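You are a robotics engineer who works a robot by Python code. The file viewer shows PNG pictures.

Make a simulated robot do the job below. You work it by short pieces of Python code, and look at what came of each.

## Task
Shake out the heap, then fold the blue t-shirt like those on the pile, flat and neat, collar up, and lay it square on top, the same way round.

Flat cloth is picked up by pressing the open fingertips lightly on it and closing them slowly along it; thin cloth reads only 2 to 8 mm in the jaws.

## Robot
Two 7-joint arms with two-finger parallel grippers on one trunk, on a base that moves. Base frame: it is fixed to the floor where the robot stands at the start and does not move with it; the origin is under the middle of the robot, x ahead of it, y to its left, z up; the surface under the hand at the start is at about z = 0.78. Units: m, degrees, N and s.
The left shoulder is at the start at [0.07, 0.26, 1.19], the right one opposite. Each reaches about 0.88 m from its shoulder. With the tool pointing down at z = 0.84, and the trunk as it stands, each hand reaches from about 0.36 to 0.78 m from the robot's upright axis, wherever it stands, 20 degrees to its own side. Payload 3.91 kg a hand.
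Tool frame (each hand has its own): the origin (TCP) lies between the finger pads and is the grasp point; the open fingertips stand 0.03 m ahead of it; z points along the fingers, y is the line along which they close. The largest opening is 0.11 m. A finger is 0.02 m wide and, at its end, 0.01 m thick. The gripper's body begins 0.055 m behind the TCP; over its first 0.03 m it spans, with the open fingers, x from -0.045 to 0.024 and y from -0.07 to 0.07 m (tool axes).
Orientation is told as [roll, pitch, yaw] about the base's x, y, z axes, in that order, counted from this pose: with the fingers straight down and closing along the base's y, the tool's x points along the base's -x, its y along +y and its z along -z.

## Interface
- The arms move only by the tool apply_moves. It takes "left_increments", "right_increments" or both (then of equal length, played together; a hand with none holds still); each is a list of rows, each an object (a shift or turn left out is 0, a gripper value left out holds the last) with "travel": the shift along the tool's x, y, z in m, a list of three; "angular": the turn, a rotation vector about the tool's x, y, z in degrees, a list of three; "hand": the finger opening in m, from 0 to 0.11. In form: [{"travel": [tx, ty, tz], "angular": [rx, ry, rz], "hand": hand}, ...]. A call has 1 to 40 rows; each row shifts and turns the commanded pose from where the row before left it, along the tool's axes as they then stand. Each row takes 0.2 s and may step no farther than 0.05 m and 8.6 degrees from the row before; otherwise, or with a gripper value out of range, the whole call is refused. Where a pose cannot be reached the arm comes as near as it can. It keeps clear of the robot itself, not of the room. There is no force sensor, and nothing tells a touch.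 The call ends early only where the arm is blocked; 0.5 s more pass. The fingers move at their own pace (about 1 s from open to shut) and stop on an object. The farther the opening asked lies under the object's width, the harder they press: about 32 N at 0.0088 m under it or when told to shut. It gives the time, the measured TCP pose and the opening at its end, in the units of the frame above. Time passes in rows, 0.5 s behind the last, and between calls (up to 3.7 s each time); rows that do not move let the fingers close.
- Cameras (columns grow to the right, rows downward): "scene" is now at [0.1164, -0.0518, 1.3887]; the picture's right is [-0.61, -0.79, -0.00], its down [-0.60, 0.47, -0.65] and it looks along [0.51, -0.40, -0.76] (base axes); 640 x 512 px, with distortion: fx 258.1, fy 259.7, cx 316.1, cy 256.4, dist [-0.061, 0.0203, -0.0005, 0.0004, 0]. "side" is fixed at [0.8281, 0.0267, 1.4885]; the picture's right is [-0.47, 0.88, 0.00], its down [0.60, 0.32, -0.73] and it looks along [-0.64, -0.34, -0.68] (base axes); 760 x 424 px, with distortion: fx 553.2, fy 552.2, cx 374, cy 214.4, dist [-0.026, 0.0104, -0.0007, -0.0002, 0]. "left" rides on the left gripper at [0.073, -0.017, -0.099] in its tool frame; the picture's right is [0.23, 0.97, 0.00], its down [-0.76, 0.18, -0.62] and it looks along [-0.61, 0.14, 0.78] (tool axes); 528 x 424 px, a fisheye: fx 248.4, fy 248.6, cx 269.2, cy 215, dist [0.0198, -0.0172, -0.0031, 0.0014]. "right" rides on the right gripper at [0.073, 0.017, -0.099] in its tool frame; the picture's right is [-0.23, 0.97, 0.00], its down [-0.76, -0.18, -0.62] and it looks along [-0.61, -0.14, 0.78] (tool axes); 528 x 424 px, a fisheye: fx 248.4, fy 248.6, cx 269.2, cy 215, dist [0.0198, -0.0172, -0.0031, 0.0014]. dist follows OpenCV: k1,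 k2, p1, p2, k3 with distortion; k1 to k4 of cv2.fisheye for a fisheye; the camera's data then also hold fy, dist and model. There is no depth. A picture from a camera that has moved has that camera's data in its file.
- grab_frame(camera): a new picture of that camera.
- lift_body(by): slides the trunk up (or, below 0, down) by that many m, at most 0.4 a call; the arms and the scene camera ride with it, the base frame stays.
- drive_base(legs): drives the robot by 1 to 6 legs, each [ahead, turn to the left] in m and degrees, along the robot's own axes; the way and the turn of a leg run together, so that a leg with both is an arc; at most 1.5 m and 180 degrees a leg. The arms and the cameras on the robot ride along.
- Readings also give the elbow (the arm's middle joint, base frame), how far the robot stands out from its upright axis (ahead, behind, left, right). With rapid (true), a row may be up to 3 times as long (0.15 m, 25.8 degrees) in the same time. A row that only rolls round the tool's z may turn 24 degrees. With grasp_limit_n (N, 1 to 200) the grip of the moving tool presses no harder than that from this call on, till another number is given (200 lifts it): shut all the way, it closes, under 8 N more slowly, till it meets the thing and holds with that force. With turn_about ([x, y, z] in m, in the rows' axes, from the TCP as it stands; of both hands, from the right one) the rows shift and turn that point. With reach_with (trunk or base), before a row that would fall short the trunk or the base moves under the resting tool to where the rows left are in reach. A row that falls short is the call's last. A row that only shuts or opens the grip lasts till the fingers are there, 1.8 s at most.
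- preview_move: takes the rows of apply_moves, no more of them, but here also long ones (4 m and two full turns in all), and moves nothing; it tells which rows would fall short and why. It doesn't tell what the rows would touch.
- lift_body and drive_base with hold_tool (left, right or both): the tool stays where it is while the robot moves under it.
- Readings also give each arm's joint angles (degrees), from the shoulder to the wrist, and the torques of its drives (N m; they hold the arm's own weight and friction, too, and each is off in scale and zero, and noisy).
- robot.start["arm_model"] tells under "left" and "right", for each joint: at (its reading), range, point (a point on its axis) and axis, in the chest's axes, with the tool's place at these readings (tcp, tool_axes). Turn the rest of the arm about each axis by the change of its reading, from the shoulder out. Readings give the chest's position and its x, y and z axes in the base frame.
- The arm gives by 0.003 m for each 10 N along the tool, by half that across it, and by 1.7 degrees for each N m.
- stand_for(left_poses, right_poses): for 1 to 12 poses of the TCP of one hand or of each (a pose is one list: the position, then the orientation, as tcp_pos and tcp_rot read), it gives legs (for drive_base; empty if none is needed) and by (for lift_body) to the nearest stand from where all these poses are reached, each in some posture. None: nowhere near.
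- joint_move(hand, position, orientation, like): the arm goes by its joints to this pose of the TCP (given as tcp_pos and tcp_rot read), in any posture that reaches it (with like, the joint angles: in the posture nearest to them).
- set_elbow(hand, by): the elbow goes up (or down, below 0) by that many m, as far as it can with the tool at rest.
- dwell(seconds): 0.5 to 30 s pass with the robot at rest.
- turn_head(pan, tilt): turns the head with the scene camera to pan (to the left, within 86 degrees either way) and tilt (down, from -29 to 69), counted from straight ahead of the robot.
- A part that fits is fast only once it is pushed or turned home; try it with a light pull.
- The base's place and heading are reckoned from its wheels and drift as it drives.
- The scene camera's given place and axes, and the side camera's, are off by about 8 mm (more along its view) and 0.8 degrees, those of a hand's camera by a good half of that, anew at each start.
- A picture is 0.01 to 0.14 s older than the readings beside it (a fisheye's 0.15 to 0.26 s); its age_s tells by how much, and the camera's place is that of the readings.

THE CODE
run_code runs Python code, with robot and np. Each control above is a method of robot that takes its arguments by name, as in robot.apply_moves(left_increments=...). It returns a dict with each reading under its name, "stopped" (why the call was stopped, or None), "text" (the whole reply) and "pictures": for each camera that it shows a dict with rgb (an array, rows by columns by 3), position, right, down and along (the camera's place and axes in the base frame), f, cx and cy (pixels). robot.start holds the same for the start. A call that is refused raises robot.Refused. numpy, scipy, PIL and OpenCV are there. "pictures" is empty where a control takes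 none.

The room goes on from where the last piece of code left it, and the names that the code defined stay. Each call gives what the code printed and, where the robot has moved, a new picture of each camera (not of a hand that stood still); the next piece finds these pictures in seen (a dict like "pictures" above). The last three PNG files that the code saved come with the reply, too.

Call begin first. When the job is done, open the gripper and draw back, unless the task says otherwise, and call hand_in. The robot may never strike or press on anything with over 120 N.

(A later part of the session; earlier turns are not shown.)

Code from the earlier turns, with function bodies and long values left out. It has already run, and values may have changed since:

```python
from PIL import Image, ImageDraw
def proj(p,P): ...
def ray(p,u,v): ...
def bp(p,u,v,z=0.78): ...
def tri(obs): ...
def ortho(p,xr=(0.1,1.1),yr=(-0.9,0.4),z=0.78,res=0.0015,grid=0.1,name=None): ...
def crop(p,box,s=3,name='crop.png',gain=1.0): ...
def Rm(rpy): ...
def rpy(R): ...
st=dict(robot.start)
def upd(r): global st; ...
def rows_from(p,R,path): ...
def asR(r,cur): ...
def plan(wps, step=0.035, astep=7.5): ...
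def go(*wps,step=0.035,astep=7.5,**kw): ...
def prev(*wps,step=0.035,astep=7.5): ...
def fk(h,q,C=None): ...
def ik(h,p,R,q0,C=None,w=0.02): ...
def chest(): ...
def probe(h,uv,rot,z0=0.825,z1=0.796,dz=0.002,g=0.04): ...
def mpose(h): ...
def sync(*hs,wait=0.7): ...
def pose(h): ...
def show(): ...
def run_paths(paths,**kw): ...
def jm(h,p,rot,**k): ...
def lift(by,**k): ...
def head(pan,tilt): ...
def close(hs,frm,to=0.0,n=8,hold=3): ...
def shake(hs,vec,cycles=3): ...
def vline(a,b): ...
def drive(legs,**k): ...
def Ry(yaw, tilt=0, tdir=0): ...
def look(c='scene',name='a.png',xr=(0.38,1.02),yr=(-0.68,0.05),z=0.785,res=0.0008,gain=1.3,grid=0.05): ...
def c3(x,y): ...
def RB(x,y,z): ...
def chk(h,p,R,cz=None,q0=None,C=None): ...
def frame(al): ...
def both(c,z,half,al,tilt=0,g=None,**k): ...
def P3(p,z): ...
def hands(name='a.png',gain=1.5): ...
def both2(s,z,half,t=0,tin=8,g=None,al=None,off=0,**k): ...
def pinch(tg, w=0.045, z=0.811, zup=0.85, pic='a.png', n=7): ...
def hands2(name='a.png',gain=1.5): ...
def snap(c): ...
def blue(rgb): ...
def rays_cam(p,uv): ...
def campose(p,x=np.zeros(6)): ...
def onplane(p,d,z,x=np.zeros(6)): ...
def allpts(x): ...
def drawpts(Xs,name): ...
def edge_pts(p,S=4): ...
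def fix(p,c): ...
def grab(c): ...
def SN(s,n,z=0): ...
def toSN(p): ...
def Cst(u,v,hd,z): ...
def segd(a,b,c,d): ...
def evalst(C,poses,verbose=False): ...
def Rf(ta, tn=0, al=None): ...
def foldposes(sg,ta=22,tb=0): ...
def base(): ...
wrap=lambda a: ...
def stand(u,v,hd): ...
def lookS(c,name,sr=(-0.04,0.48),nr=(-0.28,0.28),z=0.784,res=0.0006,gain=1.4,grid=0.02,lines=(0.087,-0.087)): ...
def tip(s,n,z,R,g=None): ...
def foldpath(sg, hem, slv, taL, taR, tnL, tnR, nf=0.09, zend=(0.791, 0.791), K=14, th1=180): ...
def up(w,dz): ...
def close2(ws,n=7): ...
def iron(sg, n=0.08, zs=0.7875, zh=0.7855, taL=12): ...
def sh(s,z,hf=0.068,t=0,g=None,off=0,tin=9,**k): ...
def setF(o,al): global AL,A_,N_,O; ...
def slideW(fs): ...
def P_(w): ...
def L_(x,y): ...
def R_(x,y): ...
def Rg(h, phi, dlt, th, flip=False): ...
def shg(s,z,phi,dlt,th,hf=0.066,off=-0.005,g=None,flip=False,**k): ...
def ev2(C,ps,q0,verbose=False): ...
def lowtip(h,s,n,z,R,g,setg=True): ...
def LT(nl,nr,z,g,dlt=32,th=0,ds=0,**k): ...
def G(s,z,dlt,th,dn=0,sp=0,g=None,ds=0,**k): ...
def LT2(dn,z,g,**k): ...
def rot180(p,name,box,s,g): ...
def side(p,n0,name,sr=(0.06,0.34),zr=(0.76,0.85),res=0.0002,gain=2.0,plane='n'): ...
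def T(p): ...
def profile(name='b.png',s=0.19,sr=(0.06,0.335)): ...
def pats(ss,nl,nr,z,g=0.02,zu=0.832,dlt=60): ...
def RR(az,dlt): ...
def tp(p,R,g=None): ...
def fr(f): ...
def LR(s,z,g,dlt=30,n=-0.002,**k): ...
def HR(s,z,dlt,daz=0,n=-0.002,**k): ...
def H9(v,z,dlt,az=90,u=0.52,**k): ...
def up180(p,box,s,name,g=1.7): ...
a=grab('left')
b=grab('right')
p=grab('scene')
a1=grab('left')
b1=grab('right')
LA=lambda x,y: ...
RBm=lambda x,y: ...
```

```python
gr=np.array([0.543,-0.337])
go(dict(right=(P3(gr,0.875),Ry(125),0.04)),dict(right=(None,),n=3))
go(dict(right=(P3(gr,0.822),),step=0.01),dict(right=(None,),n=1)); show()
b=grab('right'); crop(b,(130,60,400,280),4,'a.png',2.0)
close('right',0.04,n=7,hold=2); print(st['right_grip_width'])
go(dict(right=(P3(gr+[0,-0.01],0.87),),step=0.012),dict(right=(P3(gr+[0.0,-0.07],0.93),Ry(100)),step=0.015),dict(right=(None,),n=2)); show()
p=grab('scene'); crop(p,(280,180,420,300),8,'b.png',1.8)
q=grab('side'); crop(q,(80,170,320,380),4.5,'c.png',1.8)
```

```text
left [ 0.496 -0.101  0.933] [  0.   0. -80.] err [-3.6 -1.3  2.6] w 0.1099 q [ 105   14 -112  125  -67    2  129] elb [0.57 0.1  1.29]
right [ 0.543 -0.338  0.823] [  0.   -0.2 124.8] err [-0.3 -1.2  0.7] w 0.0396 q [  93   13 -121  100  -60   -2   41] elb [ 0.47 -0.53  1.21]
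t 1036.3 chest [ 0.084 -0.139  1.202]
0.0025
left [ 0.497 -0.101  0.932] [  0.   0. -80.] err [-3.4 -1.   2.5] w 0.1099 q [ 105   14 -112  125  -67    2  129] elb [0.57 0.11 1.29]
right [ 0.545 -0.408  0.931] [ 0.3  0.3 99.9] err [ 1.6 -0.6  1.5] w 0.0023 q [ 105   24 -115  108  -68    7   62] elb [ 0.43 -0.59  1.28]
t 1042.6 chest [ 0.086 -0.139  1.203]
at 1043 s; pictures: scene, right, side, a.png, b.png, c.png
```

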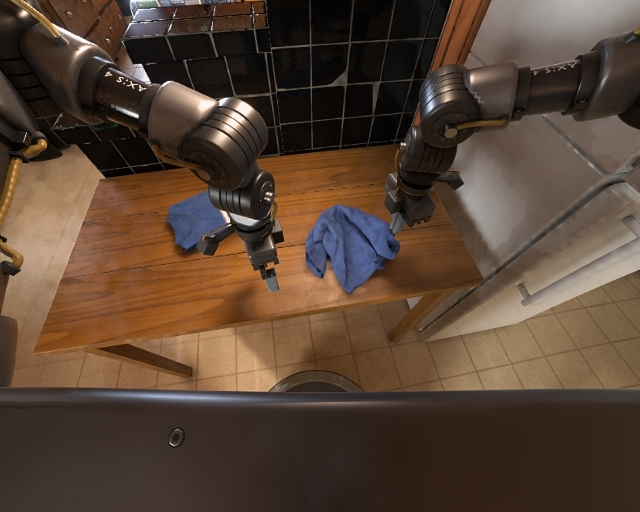

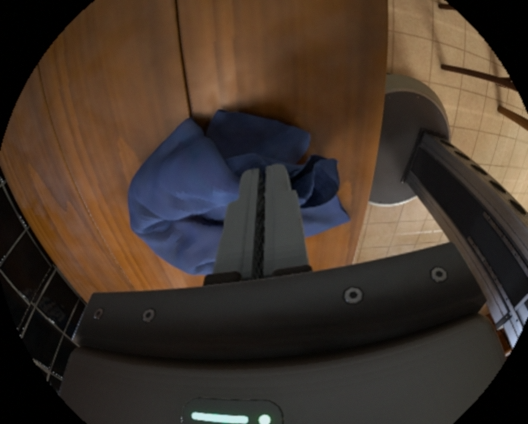

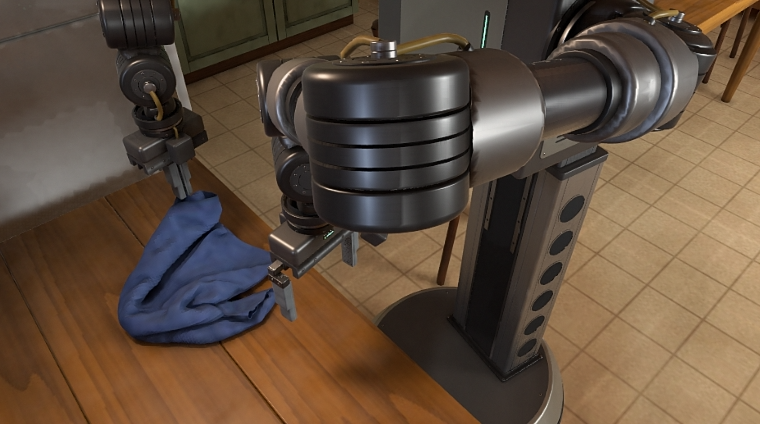

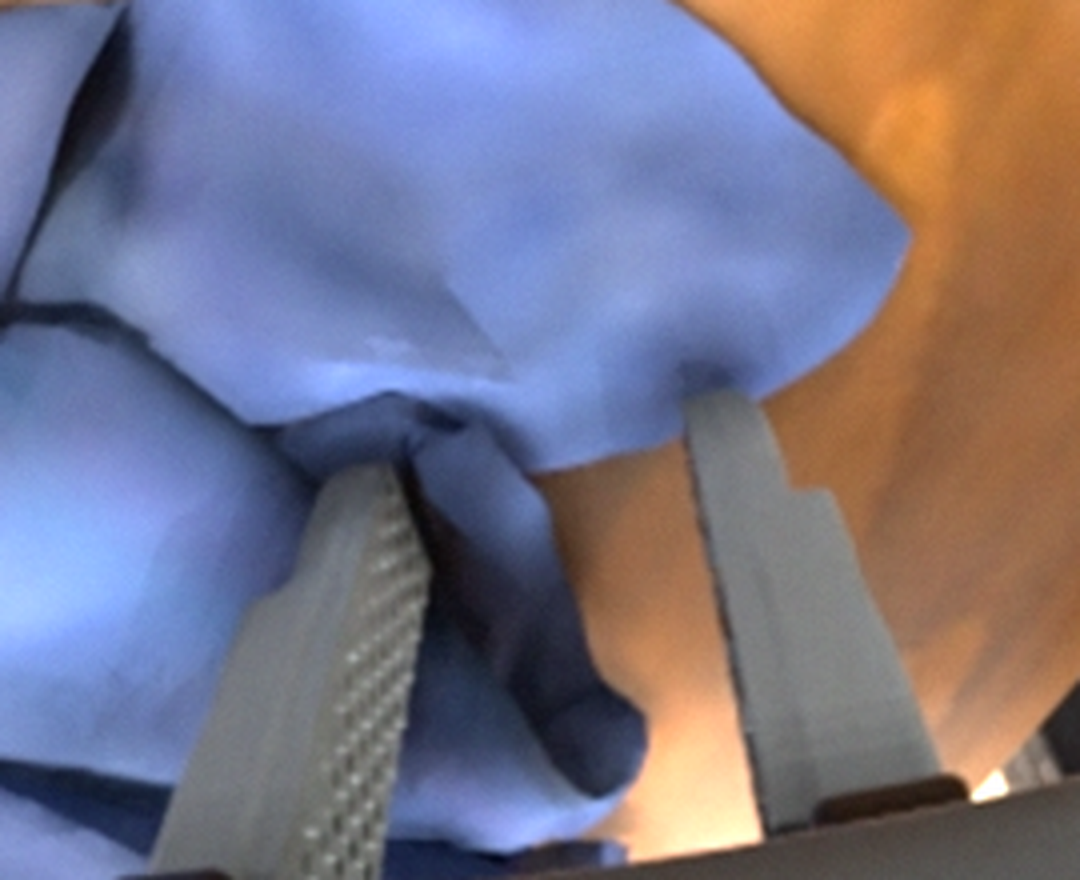

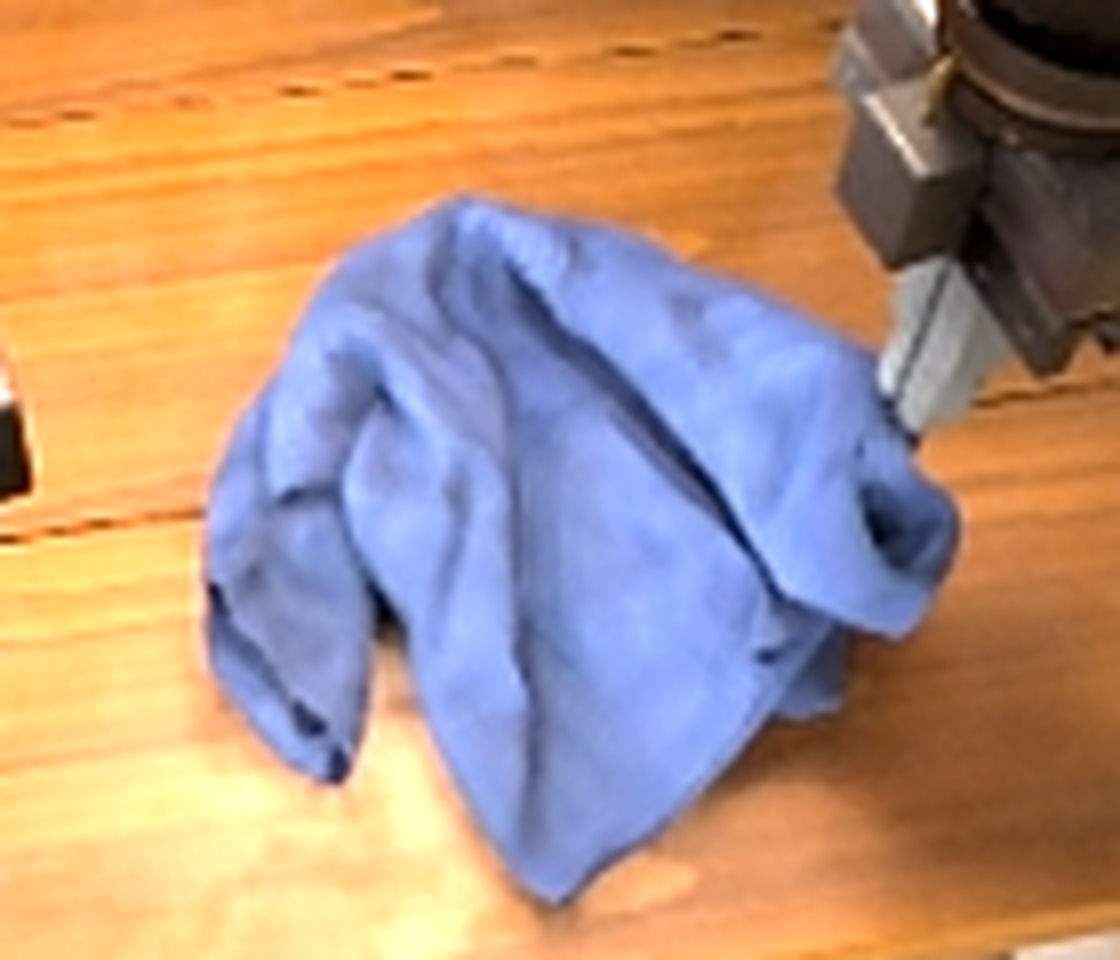

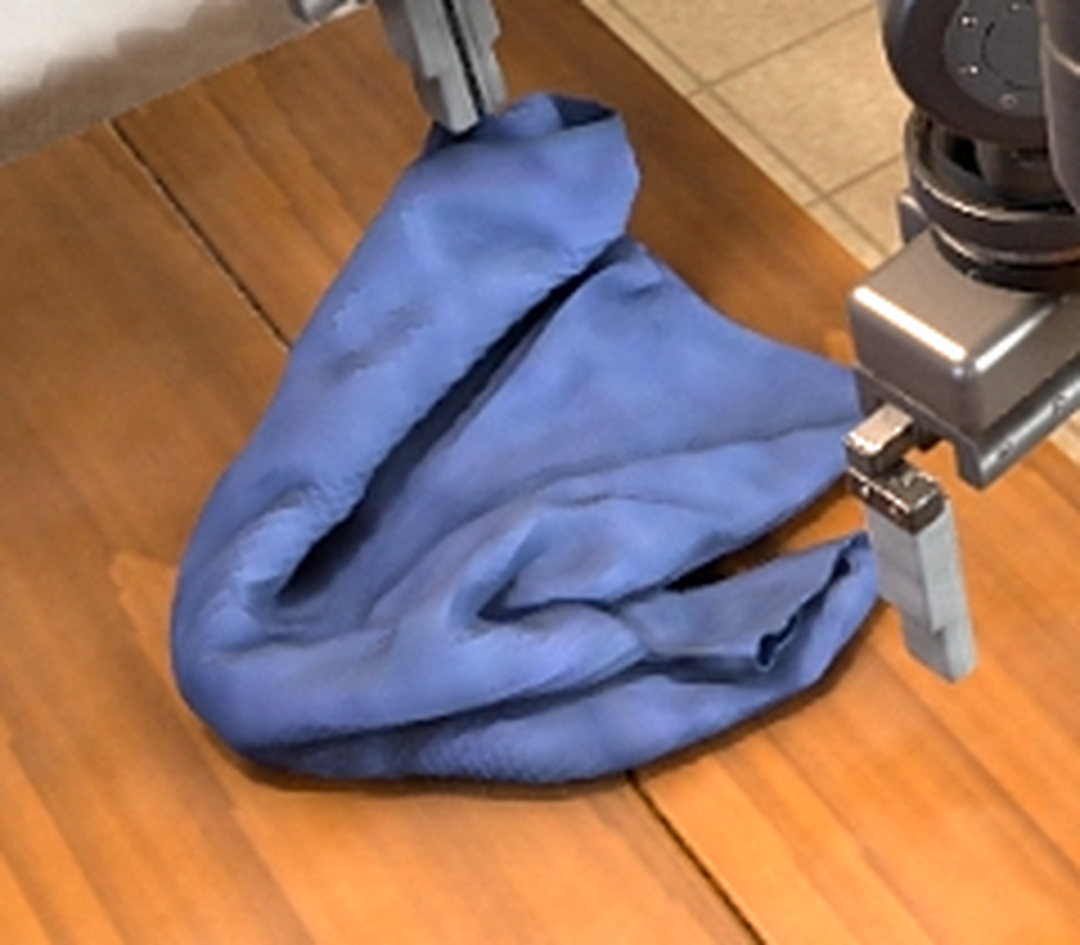

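```python
go(dict(left=([0.475,-0.26,0.885],Ry(-75),0.11)),dict(left=(None,),n=3)); show()
a1=grab('left'); crop(a1,(150,60,420,280),4.4,'a.png',1.7)
look(a1,'b.png',xr=(0.42,0.62),yr=(-0.40,-0.18),res=0.00025,z=0.788,gain=1.7,grid=0.02);
```

```text
left [ 0.473 -0.261  0.887] [ -0.    0.1 -74.9] err [-2.2 -1.1  1.6] w 0.1099 q [  98  -10 -110  100  -67    4  135] elb [ 0.54 -0.06  1.24]
right [ 0.544 -0.408  0.931] [  0.3   0.2 100. ] err [ 1.4 -0.6  1.4] w 0.0023 q [ 106   24 -116  108  -67    8   62] elb [ 0.43 -0.6   1.28]
t 1044.6 chest [ 0.086 -0.14   1.201]
at 1045 s; pictures: scene, left, side, a.png, b.png
```

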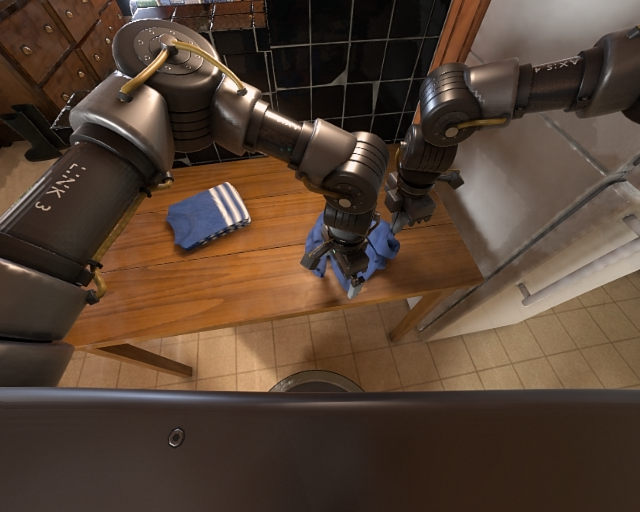

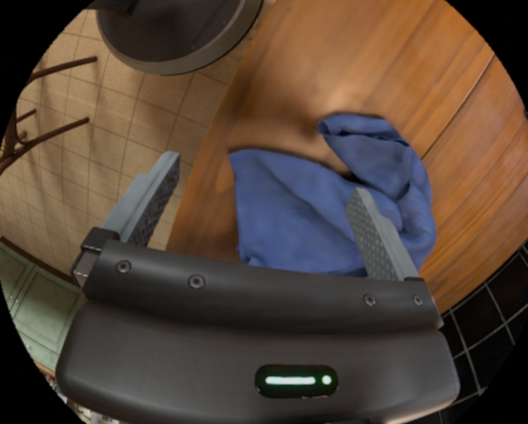

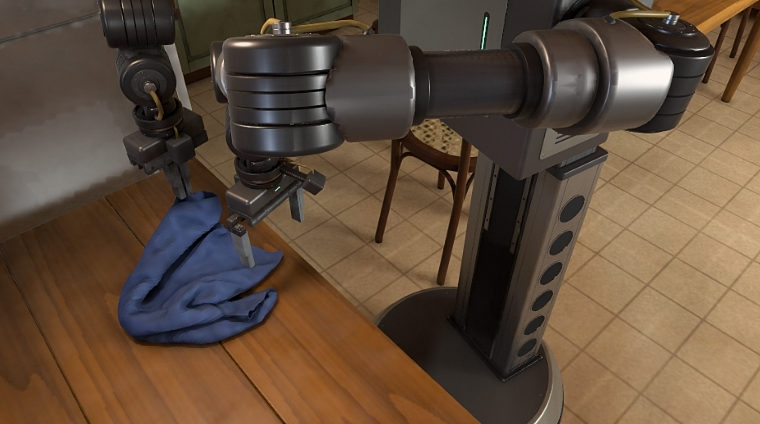

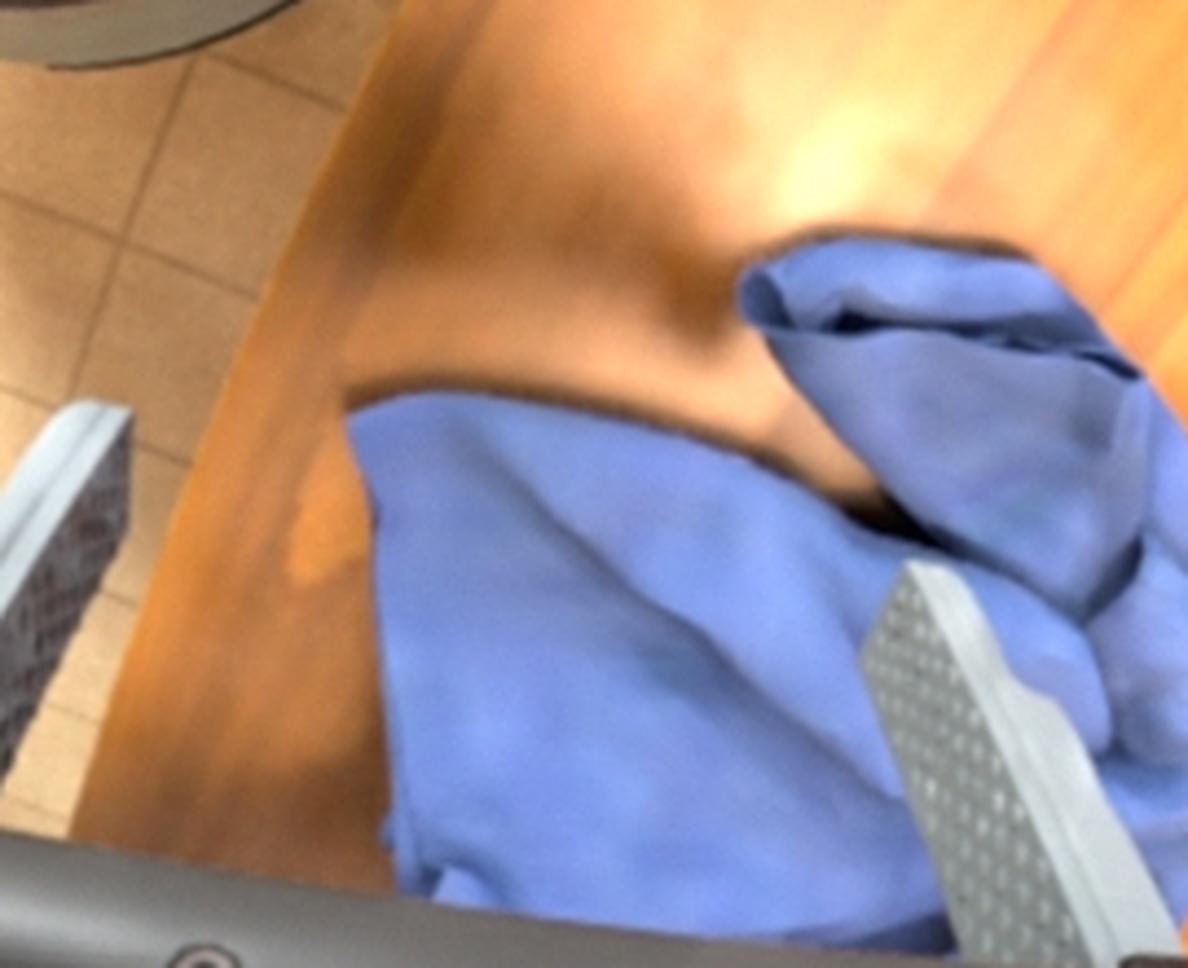

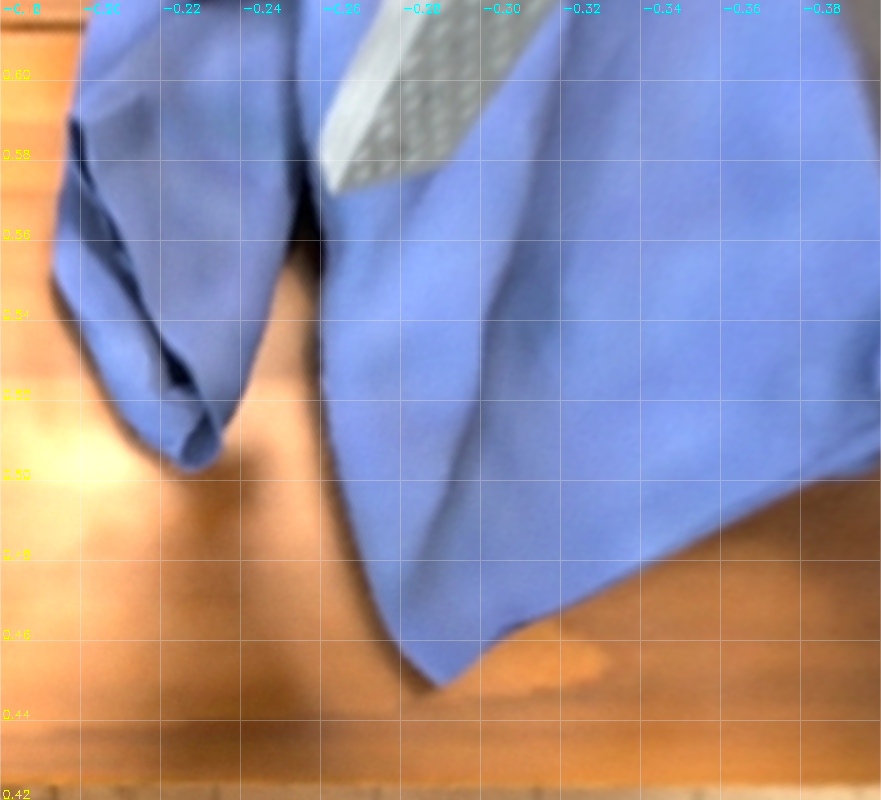

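```python
gl=np.array([0.467,-0.291])
pinch({'left':(gl,Ry(-72,6,-72))},w=0.042,z=0.8115,pic=None)
go(dict(left=(P3(gl+[0.01,0.02],0.87),),step=0.015),dict(left=([0.52,-0.20,0.96],Ry(-88)),right=([0.53,-0.40,0.96],Ry(92)),step=0.015),dict(left=(None,),n=2)); show()
p=grab('scene'); crop(p,(260,170,420,310),7,'b.png',1.8); hands('a.png',1.7)
```

```text
left [ 0.466 -0.293  0.813] [ -0.   -5.9 -71.7] err [-0.6 -1.6  1.4] w 0.0425 q [  89  -14 -116   93  -60   -6  134] elb [ 0.54 -0.07  1.18]
right [ 0.544 -0.407  0.931] [  0.3   0.3 100. ] err [ 1.5 -0.4  1.5] w 0.0023 q [ 106   24 -116  108  -67    8   62] elb [ 0.43 -0.6   1.28]
t 1046.9 chest [ 0.086 -0.14   1.201]
widths [0.0077]
left [ 0.52  -0.201  0.961] [  0.2   0.  -87.9] err [ 0.3 -1.   1.3] w 0.0074 q [ 108    1 -109  107  -67   12  118] elb [0.55 0.02 1.31]
right [ 0.53  -0.401  0.96 ] [ 0.   0.1 92.1] err [-0.4 -1.   0.3] w 0.0023 q [ 108   25 -113  113  -70   10   74] elb [ 0.42 -0.6   1.3 ]
t 1062.9 chest [ 0.085 -0.138  1.202]
at 1063 s; pictures: scene, right, left, side, b.png, a.png
```

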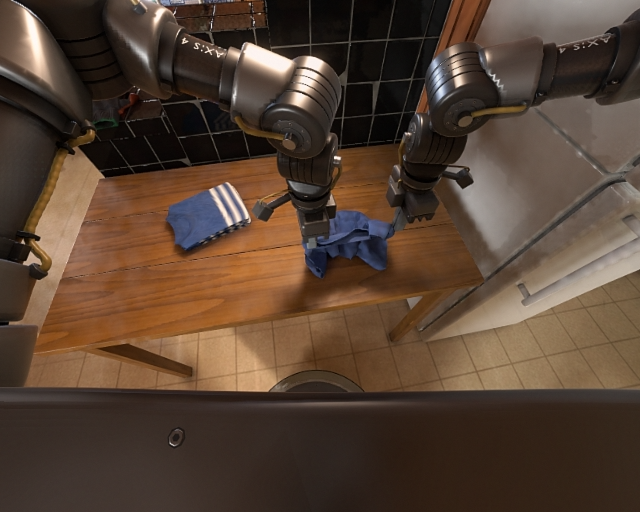

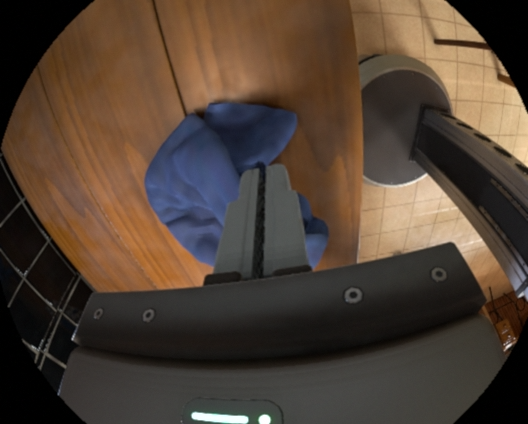

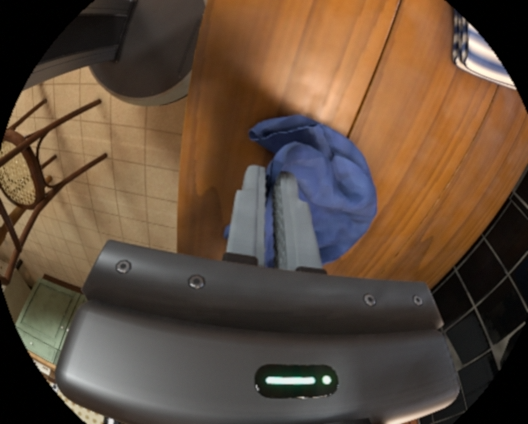

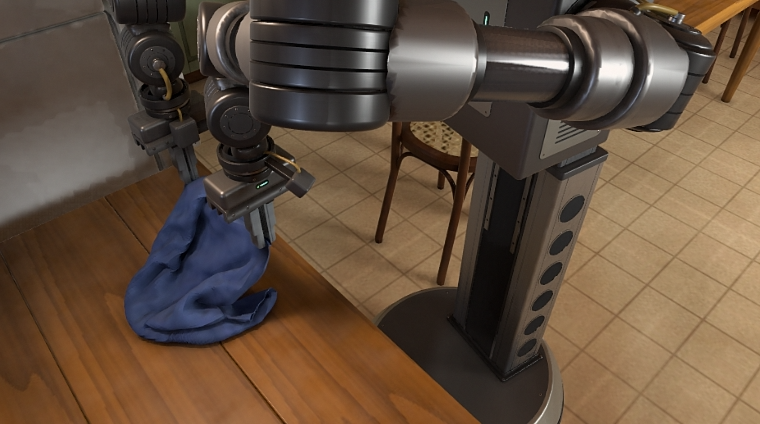

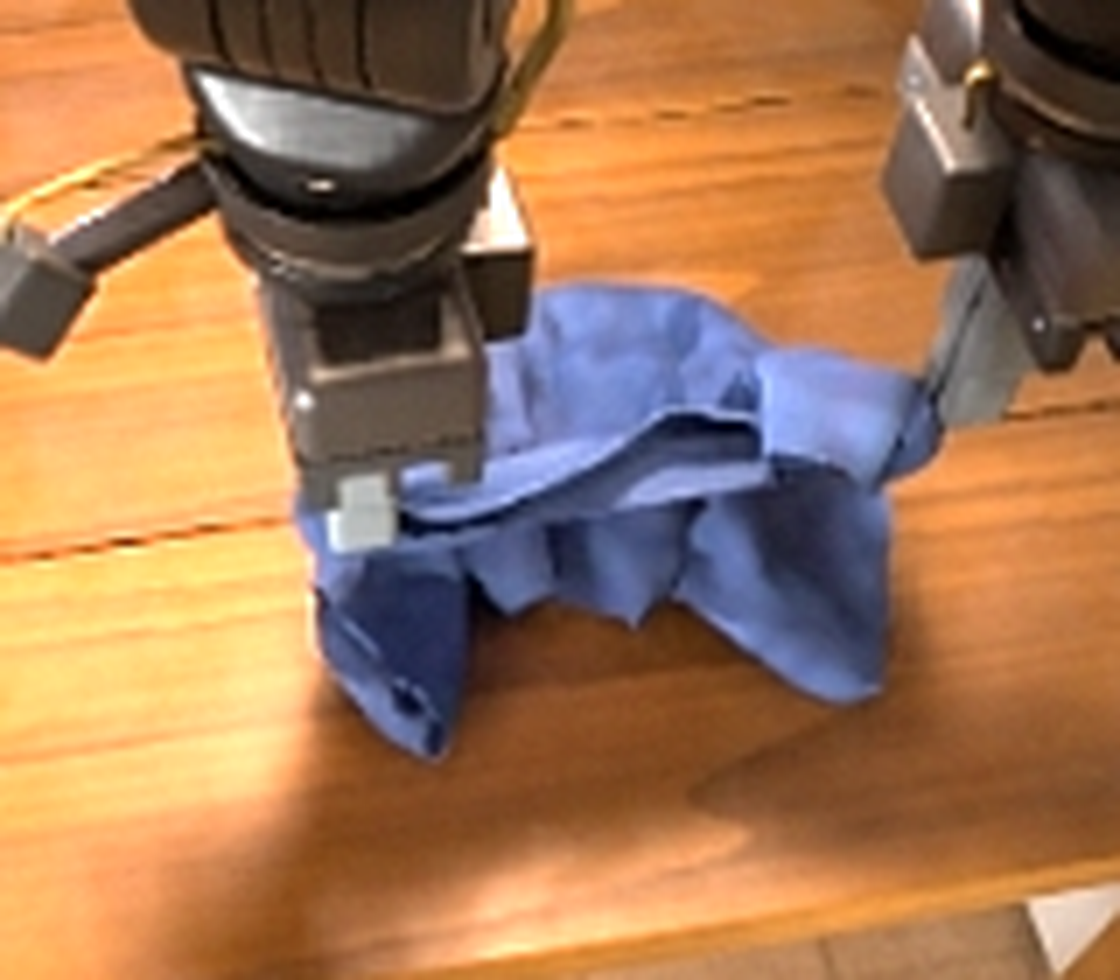

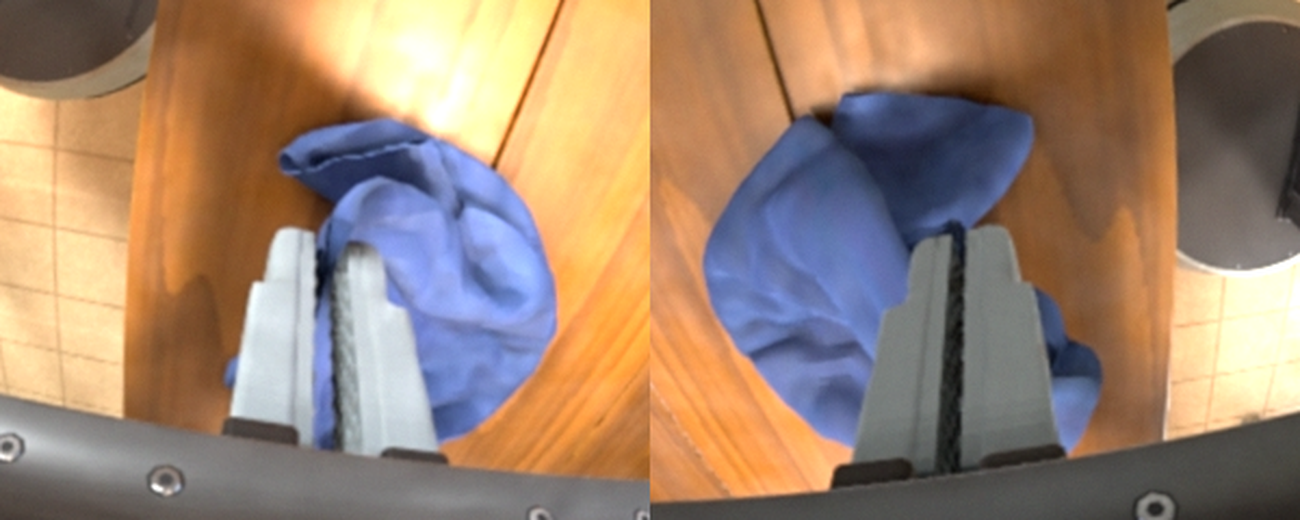

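```python
go(both([0.55,-0.29],1.02,0.12,0),dict(left=(None,),n=2),step=0.015); show()
p=grab('scene'); crop(p,(260,150,420,300),7,'b.png',1.8)
q=grab('side'); crop(q,(80,110,340,380),3.8,'c.png',1.8)
```

```text
left [ 0.546 -0.172  1.021] [  0.1   0.1 -89.8] err [-4.  -1.7  0.8] w 0.0002 q [ 114    7 -106  107  -70   19  110] elb [0.55 0.06 1.35]
right [ 0.552 -0.409  1.018] [ 0.1  0.2 90. ] err [ 1.6  1.  -1.5] w 0.0023 q [ 117   24 -115  108  -70   19   72] elb [ 0.41 -0.59  1.35]
t 1064.4 chest [ 0.085 -0.138  1.2  ]
at 1065 s; pictures: scene, right, left, side, b.png, c.png
```

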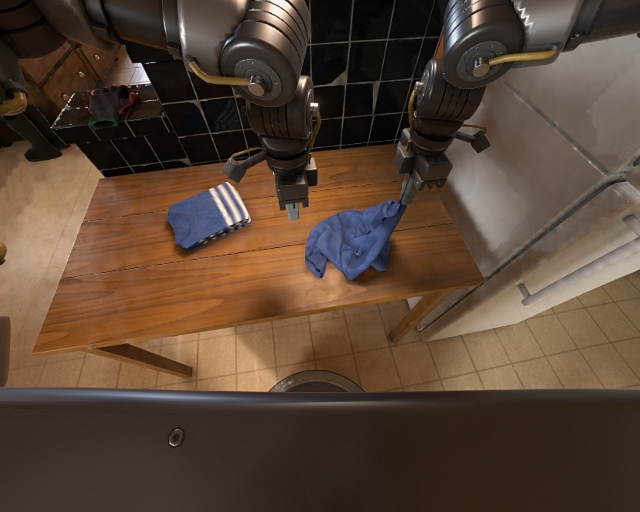

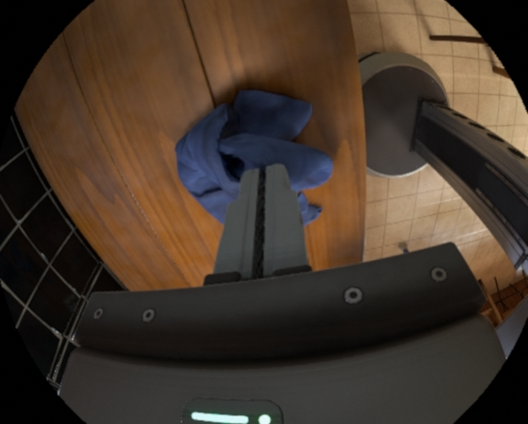

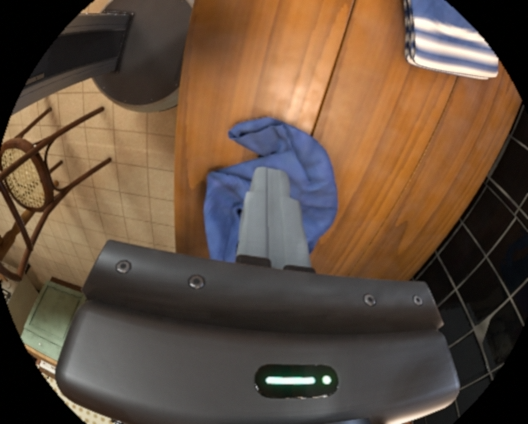

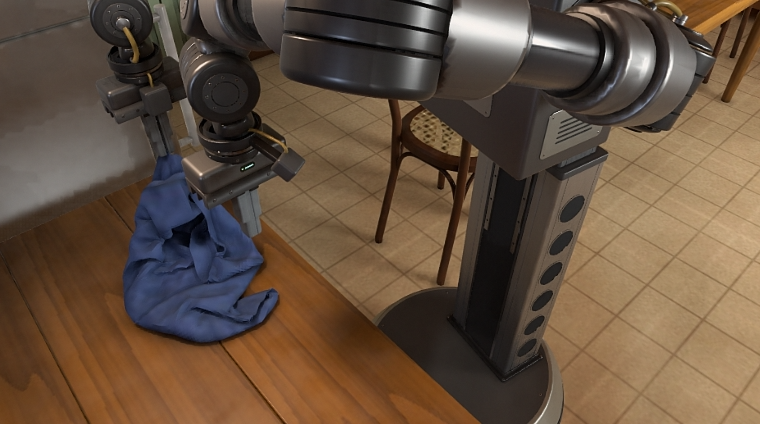

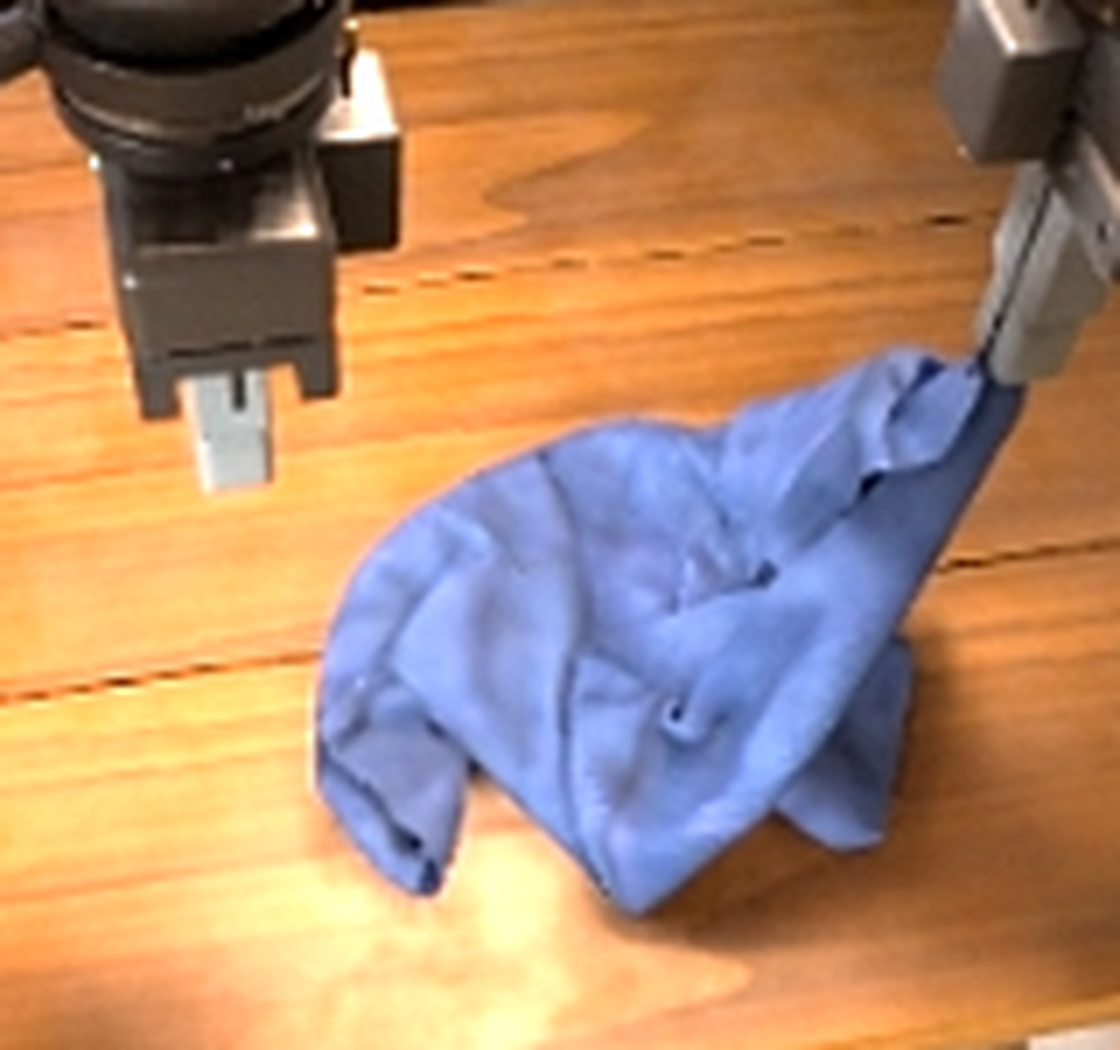

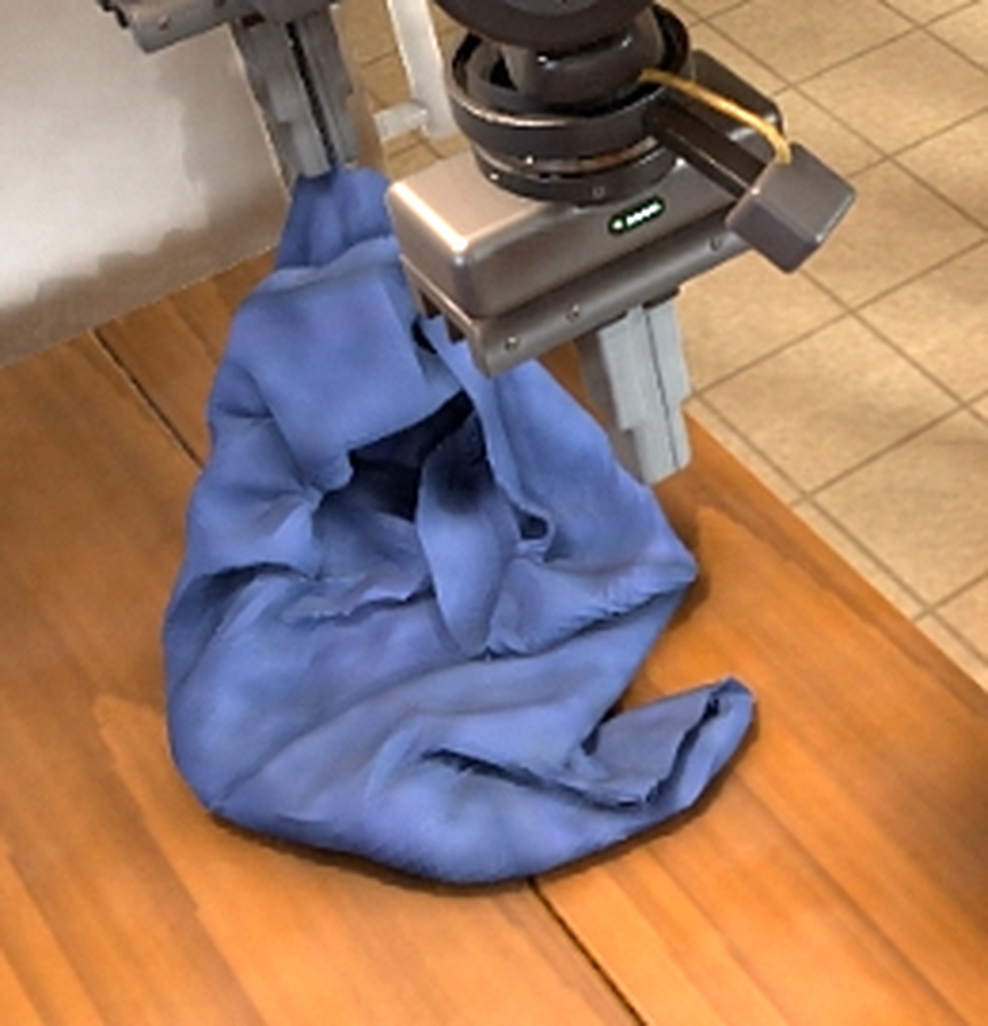

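```python
import linecache
show()
s=grab('scene'); sd=grab('side')
crop(s,(160,160,480,440),3.2,'a.png',1.3)
crop(sd,(60,100,420,400),3,'b.png',1.6)
a=grab('left'); b=grab('right')
Image.fromarray(np.hstack([np.clip(a['rgb']*1.5,0,255),np.clip(b['rgb']*1.6,0,255)]).astype(np.uint8)).save('c.png')
```

```text
left [ 0.546 -0.172  1.021] [  0.1   0.1 -89.8] err [-4.  -1.7  0.8] w 0.0002 q [ 114    7 -106  107  -70   19  110] elb [0.55 0.06 1.35]
right [ 0.552 -0.409  1.018] [ 0.1  0.2 90. ] err [ 1.6  1.  -1.5] w 0.0023 q [ 117   24 -115  108  -70   19   72] elb [ 0.41 -0.59  1.35]
t 1064.4 chest [ 0.085 -0.138  1.2  ]
at 1065 s; pictures: a.png, b.png, c.png
```

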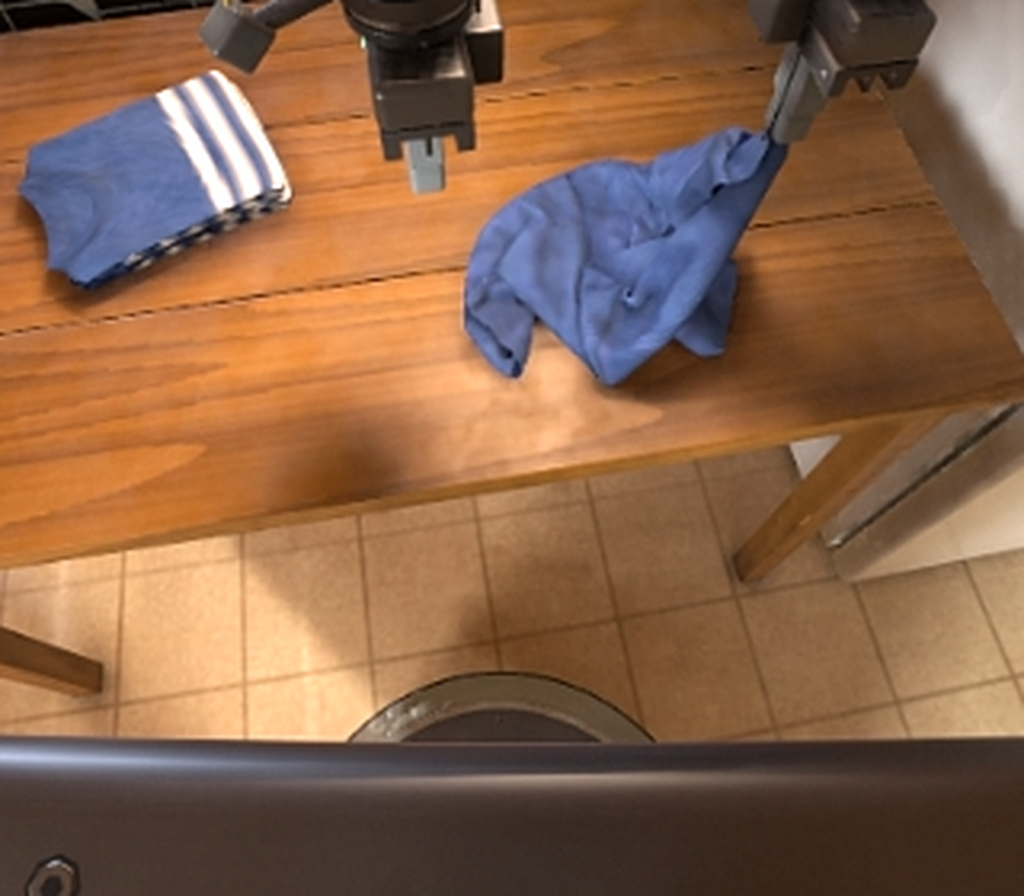

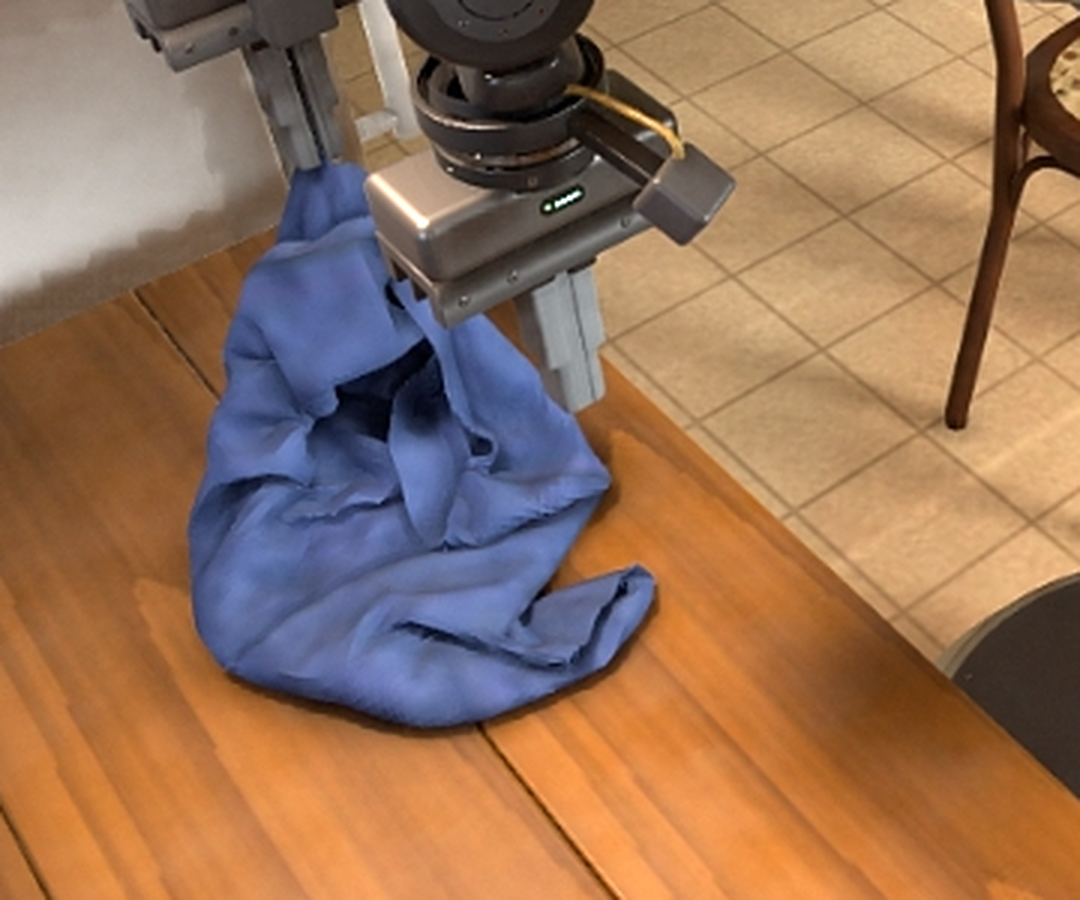

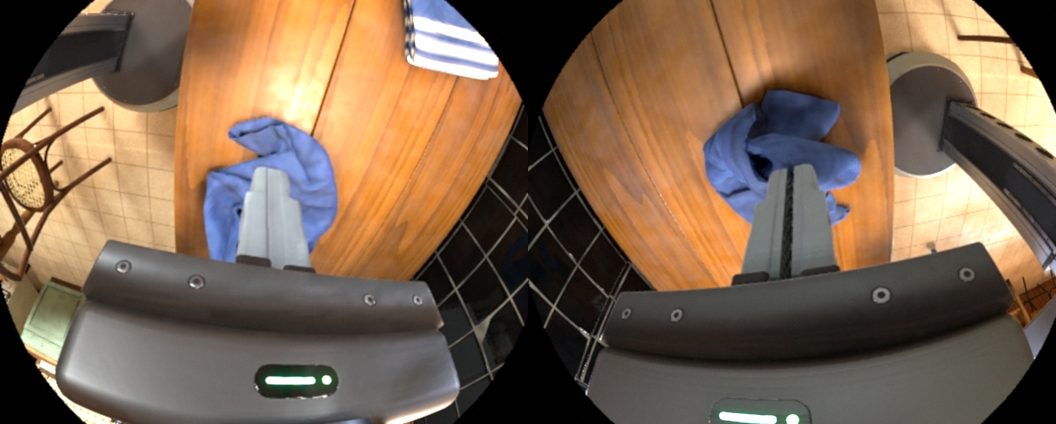

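```python
go(dict(left=([0.56,0.02,1.06],None,0.11),right=([0.56,-0.37,1.08],None)),dict(right=([0.555,-0.33,1.18],None)),step=0.02)
lift(0.15)
go(dict(right=([0.545,-0.31,1.39],None),left=([0.58,0.04,1.15],None)),step=0.015)
head(0,45); upd(robot.dwell(seconds=1)); show()
s=grab('scene'); sd=grab('side')
crop(s,(240,140,480,420),3.2,'a.png',1.3)
crop(sd,(40,0,400,400),2.4,'b.png',1.6)
```

```text
left [0.578 0.038 1.151] [  0.1   0.  -89.9] err [-1.6 -1.9  1.5] w 0.11 q [ 119   37 -119  122  -69   14   92] elb [0.52 0.26 1.49]
right [ 0.544 -0.312  1.391] [ 0.1  0.3 90.1] err [-0.5 -1.9  0.6] w 0.0023 q [ 144    7 -117   92  -71   53   70] elb [ 0.34 -0.47  1.65]
t 1076.9 chest [ 0.085 -0.138  1.352]
at 1077 s; pictures: scene, right, left, side, a.png, b.png
```

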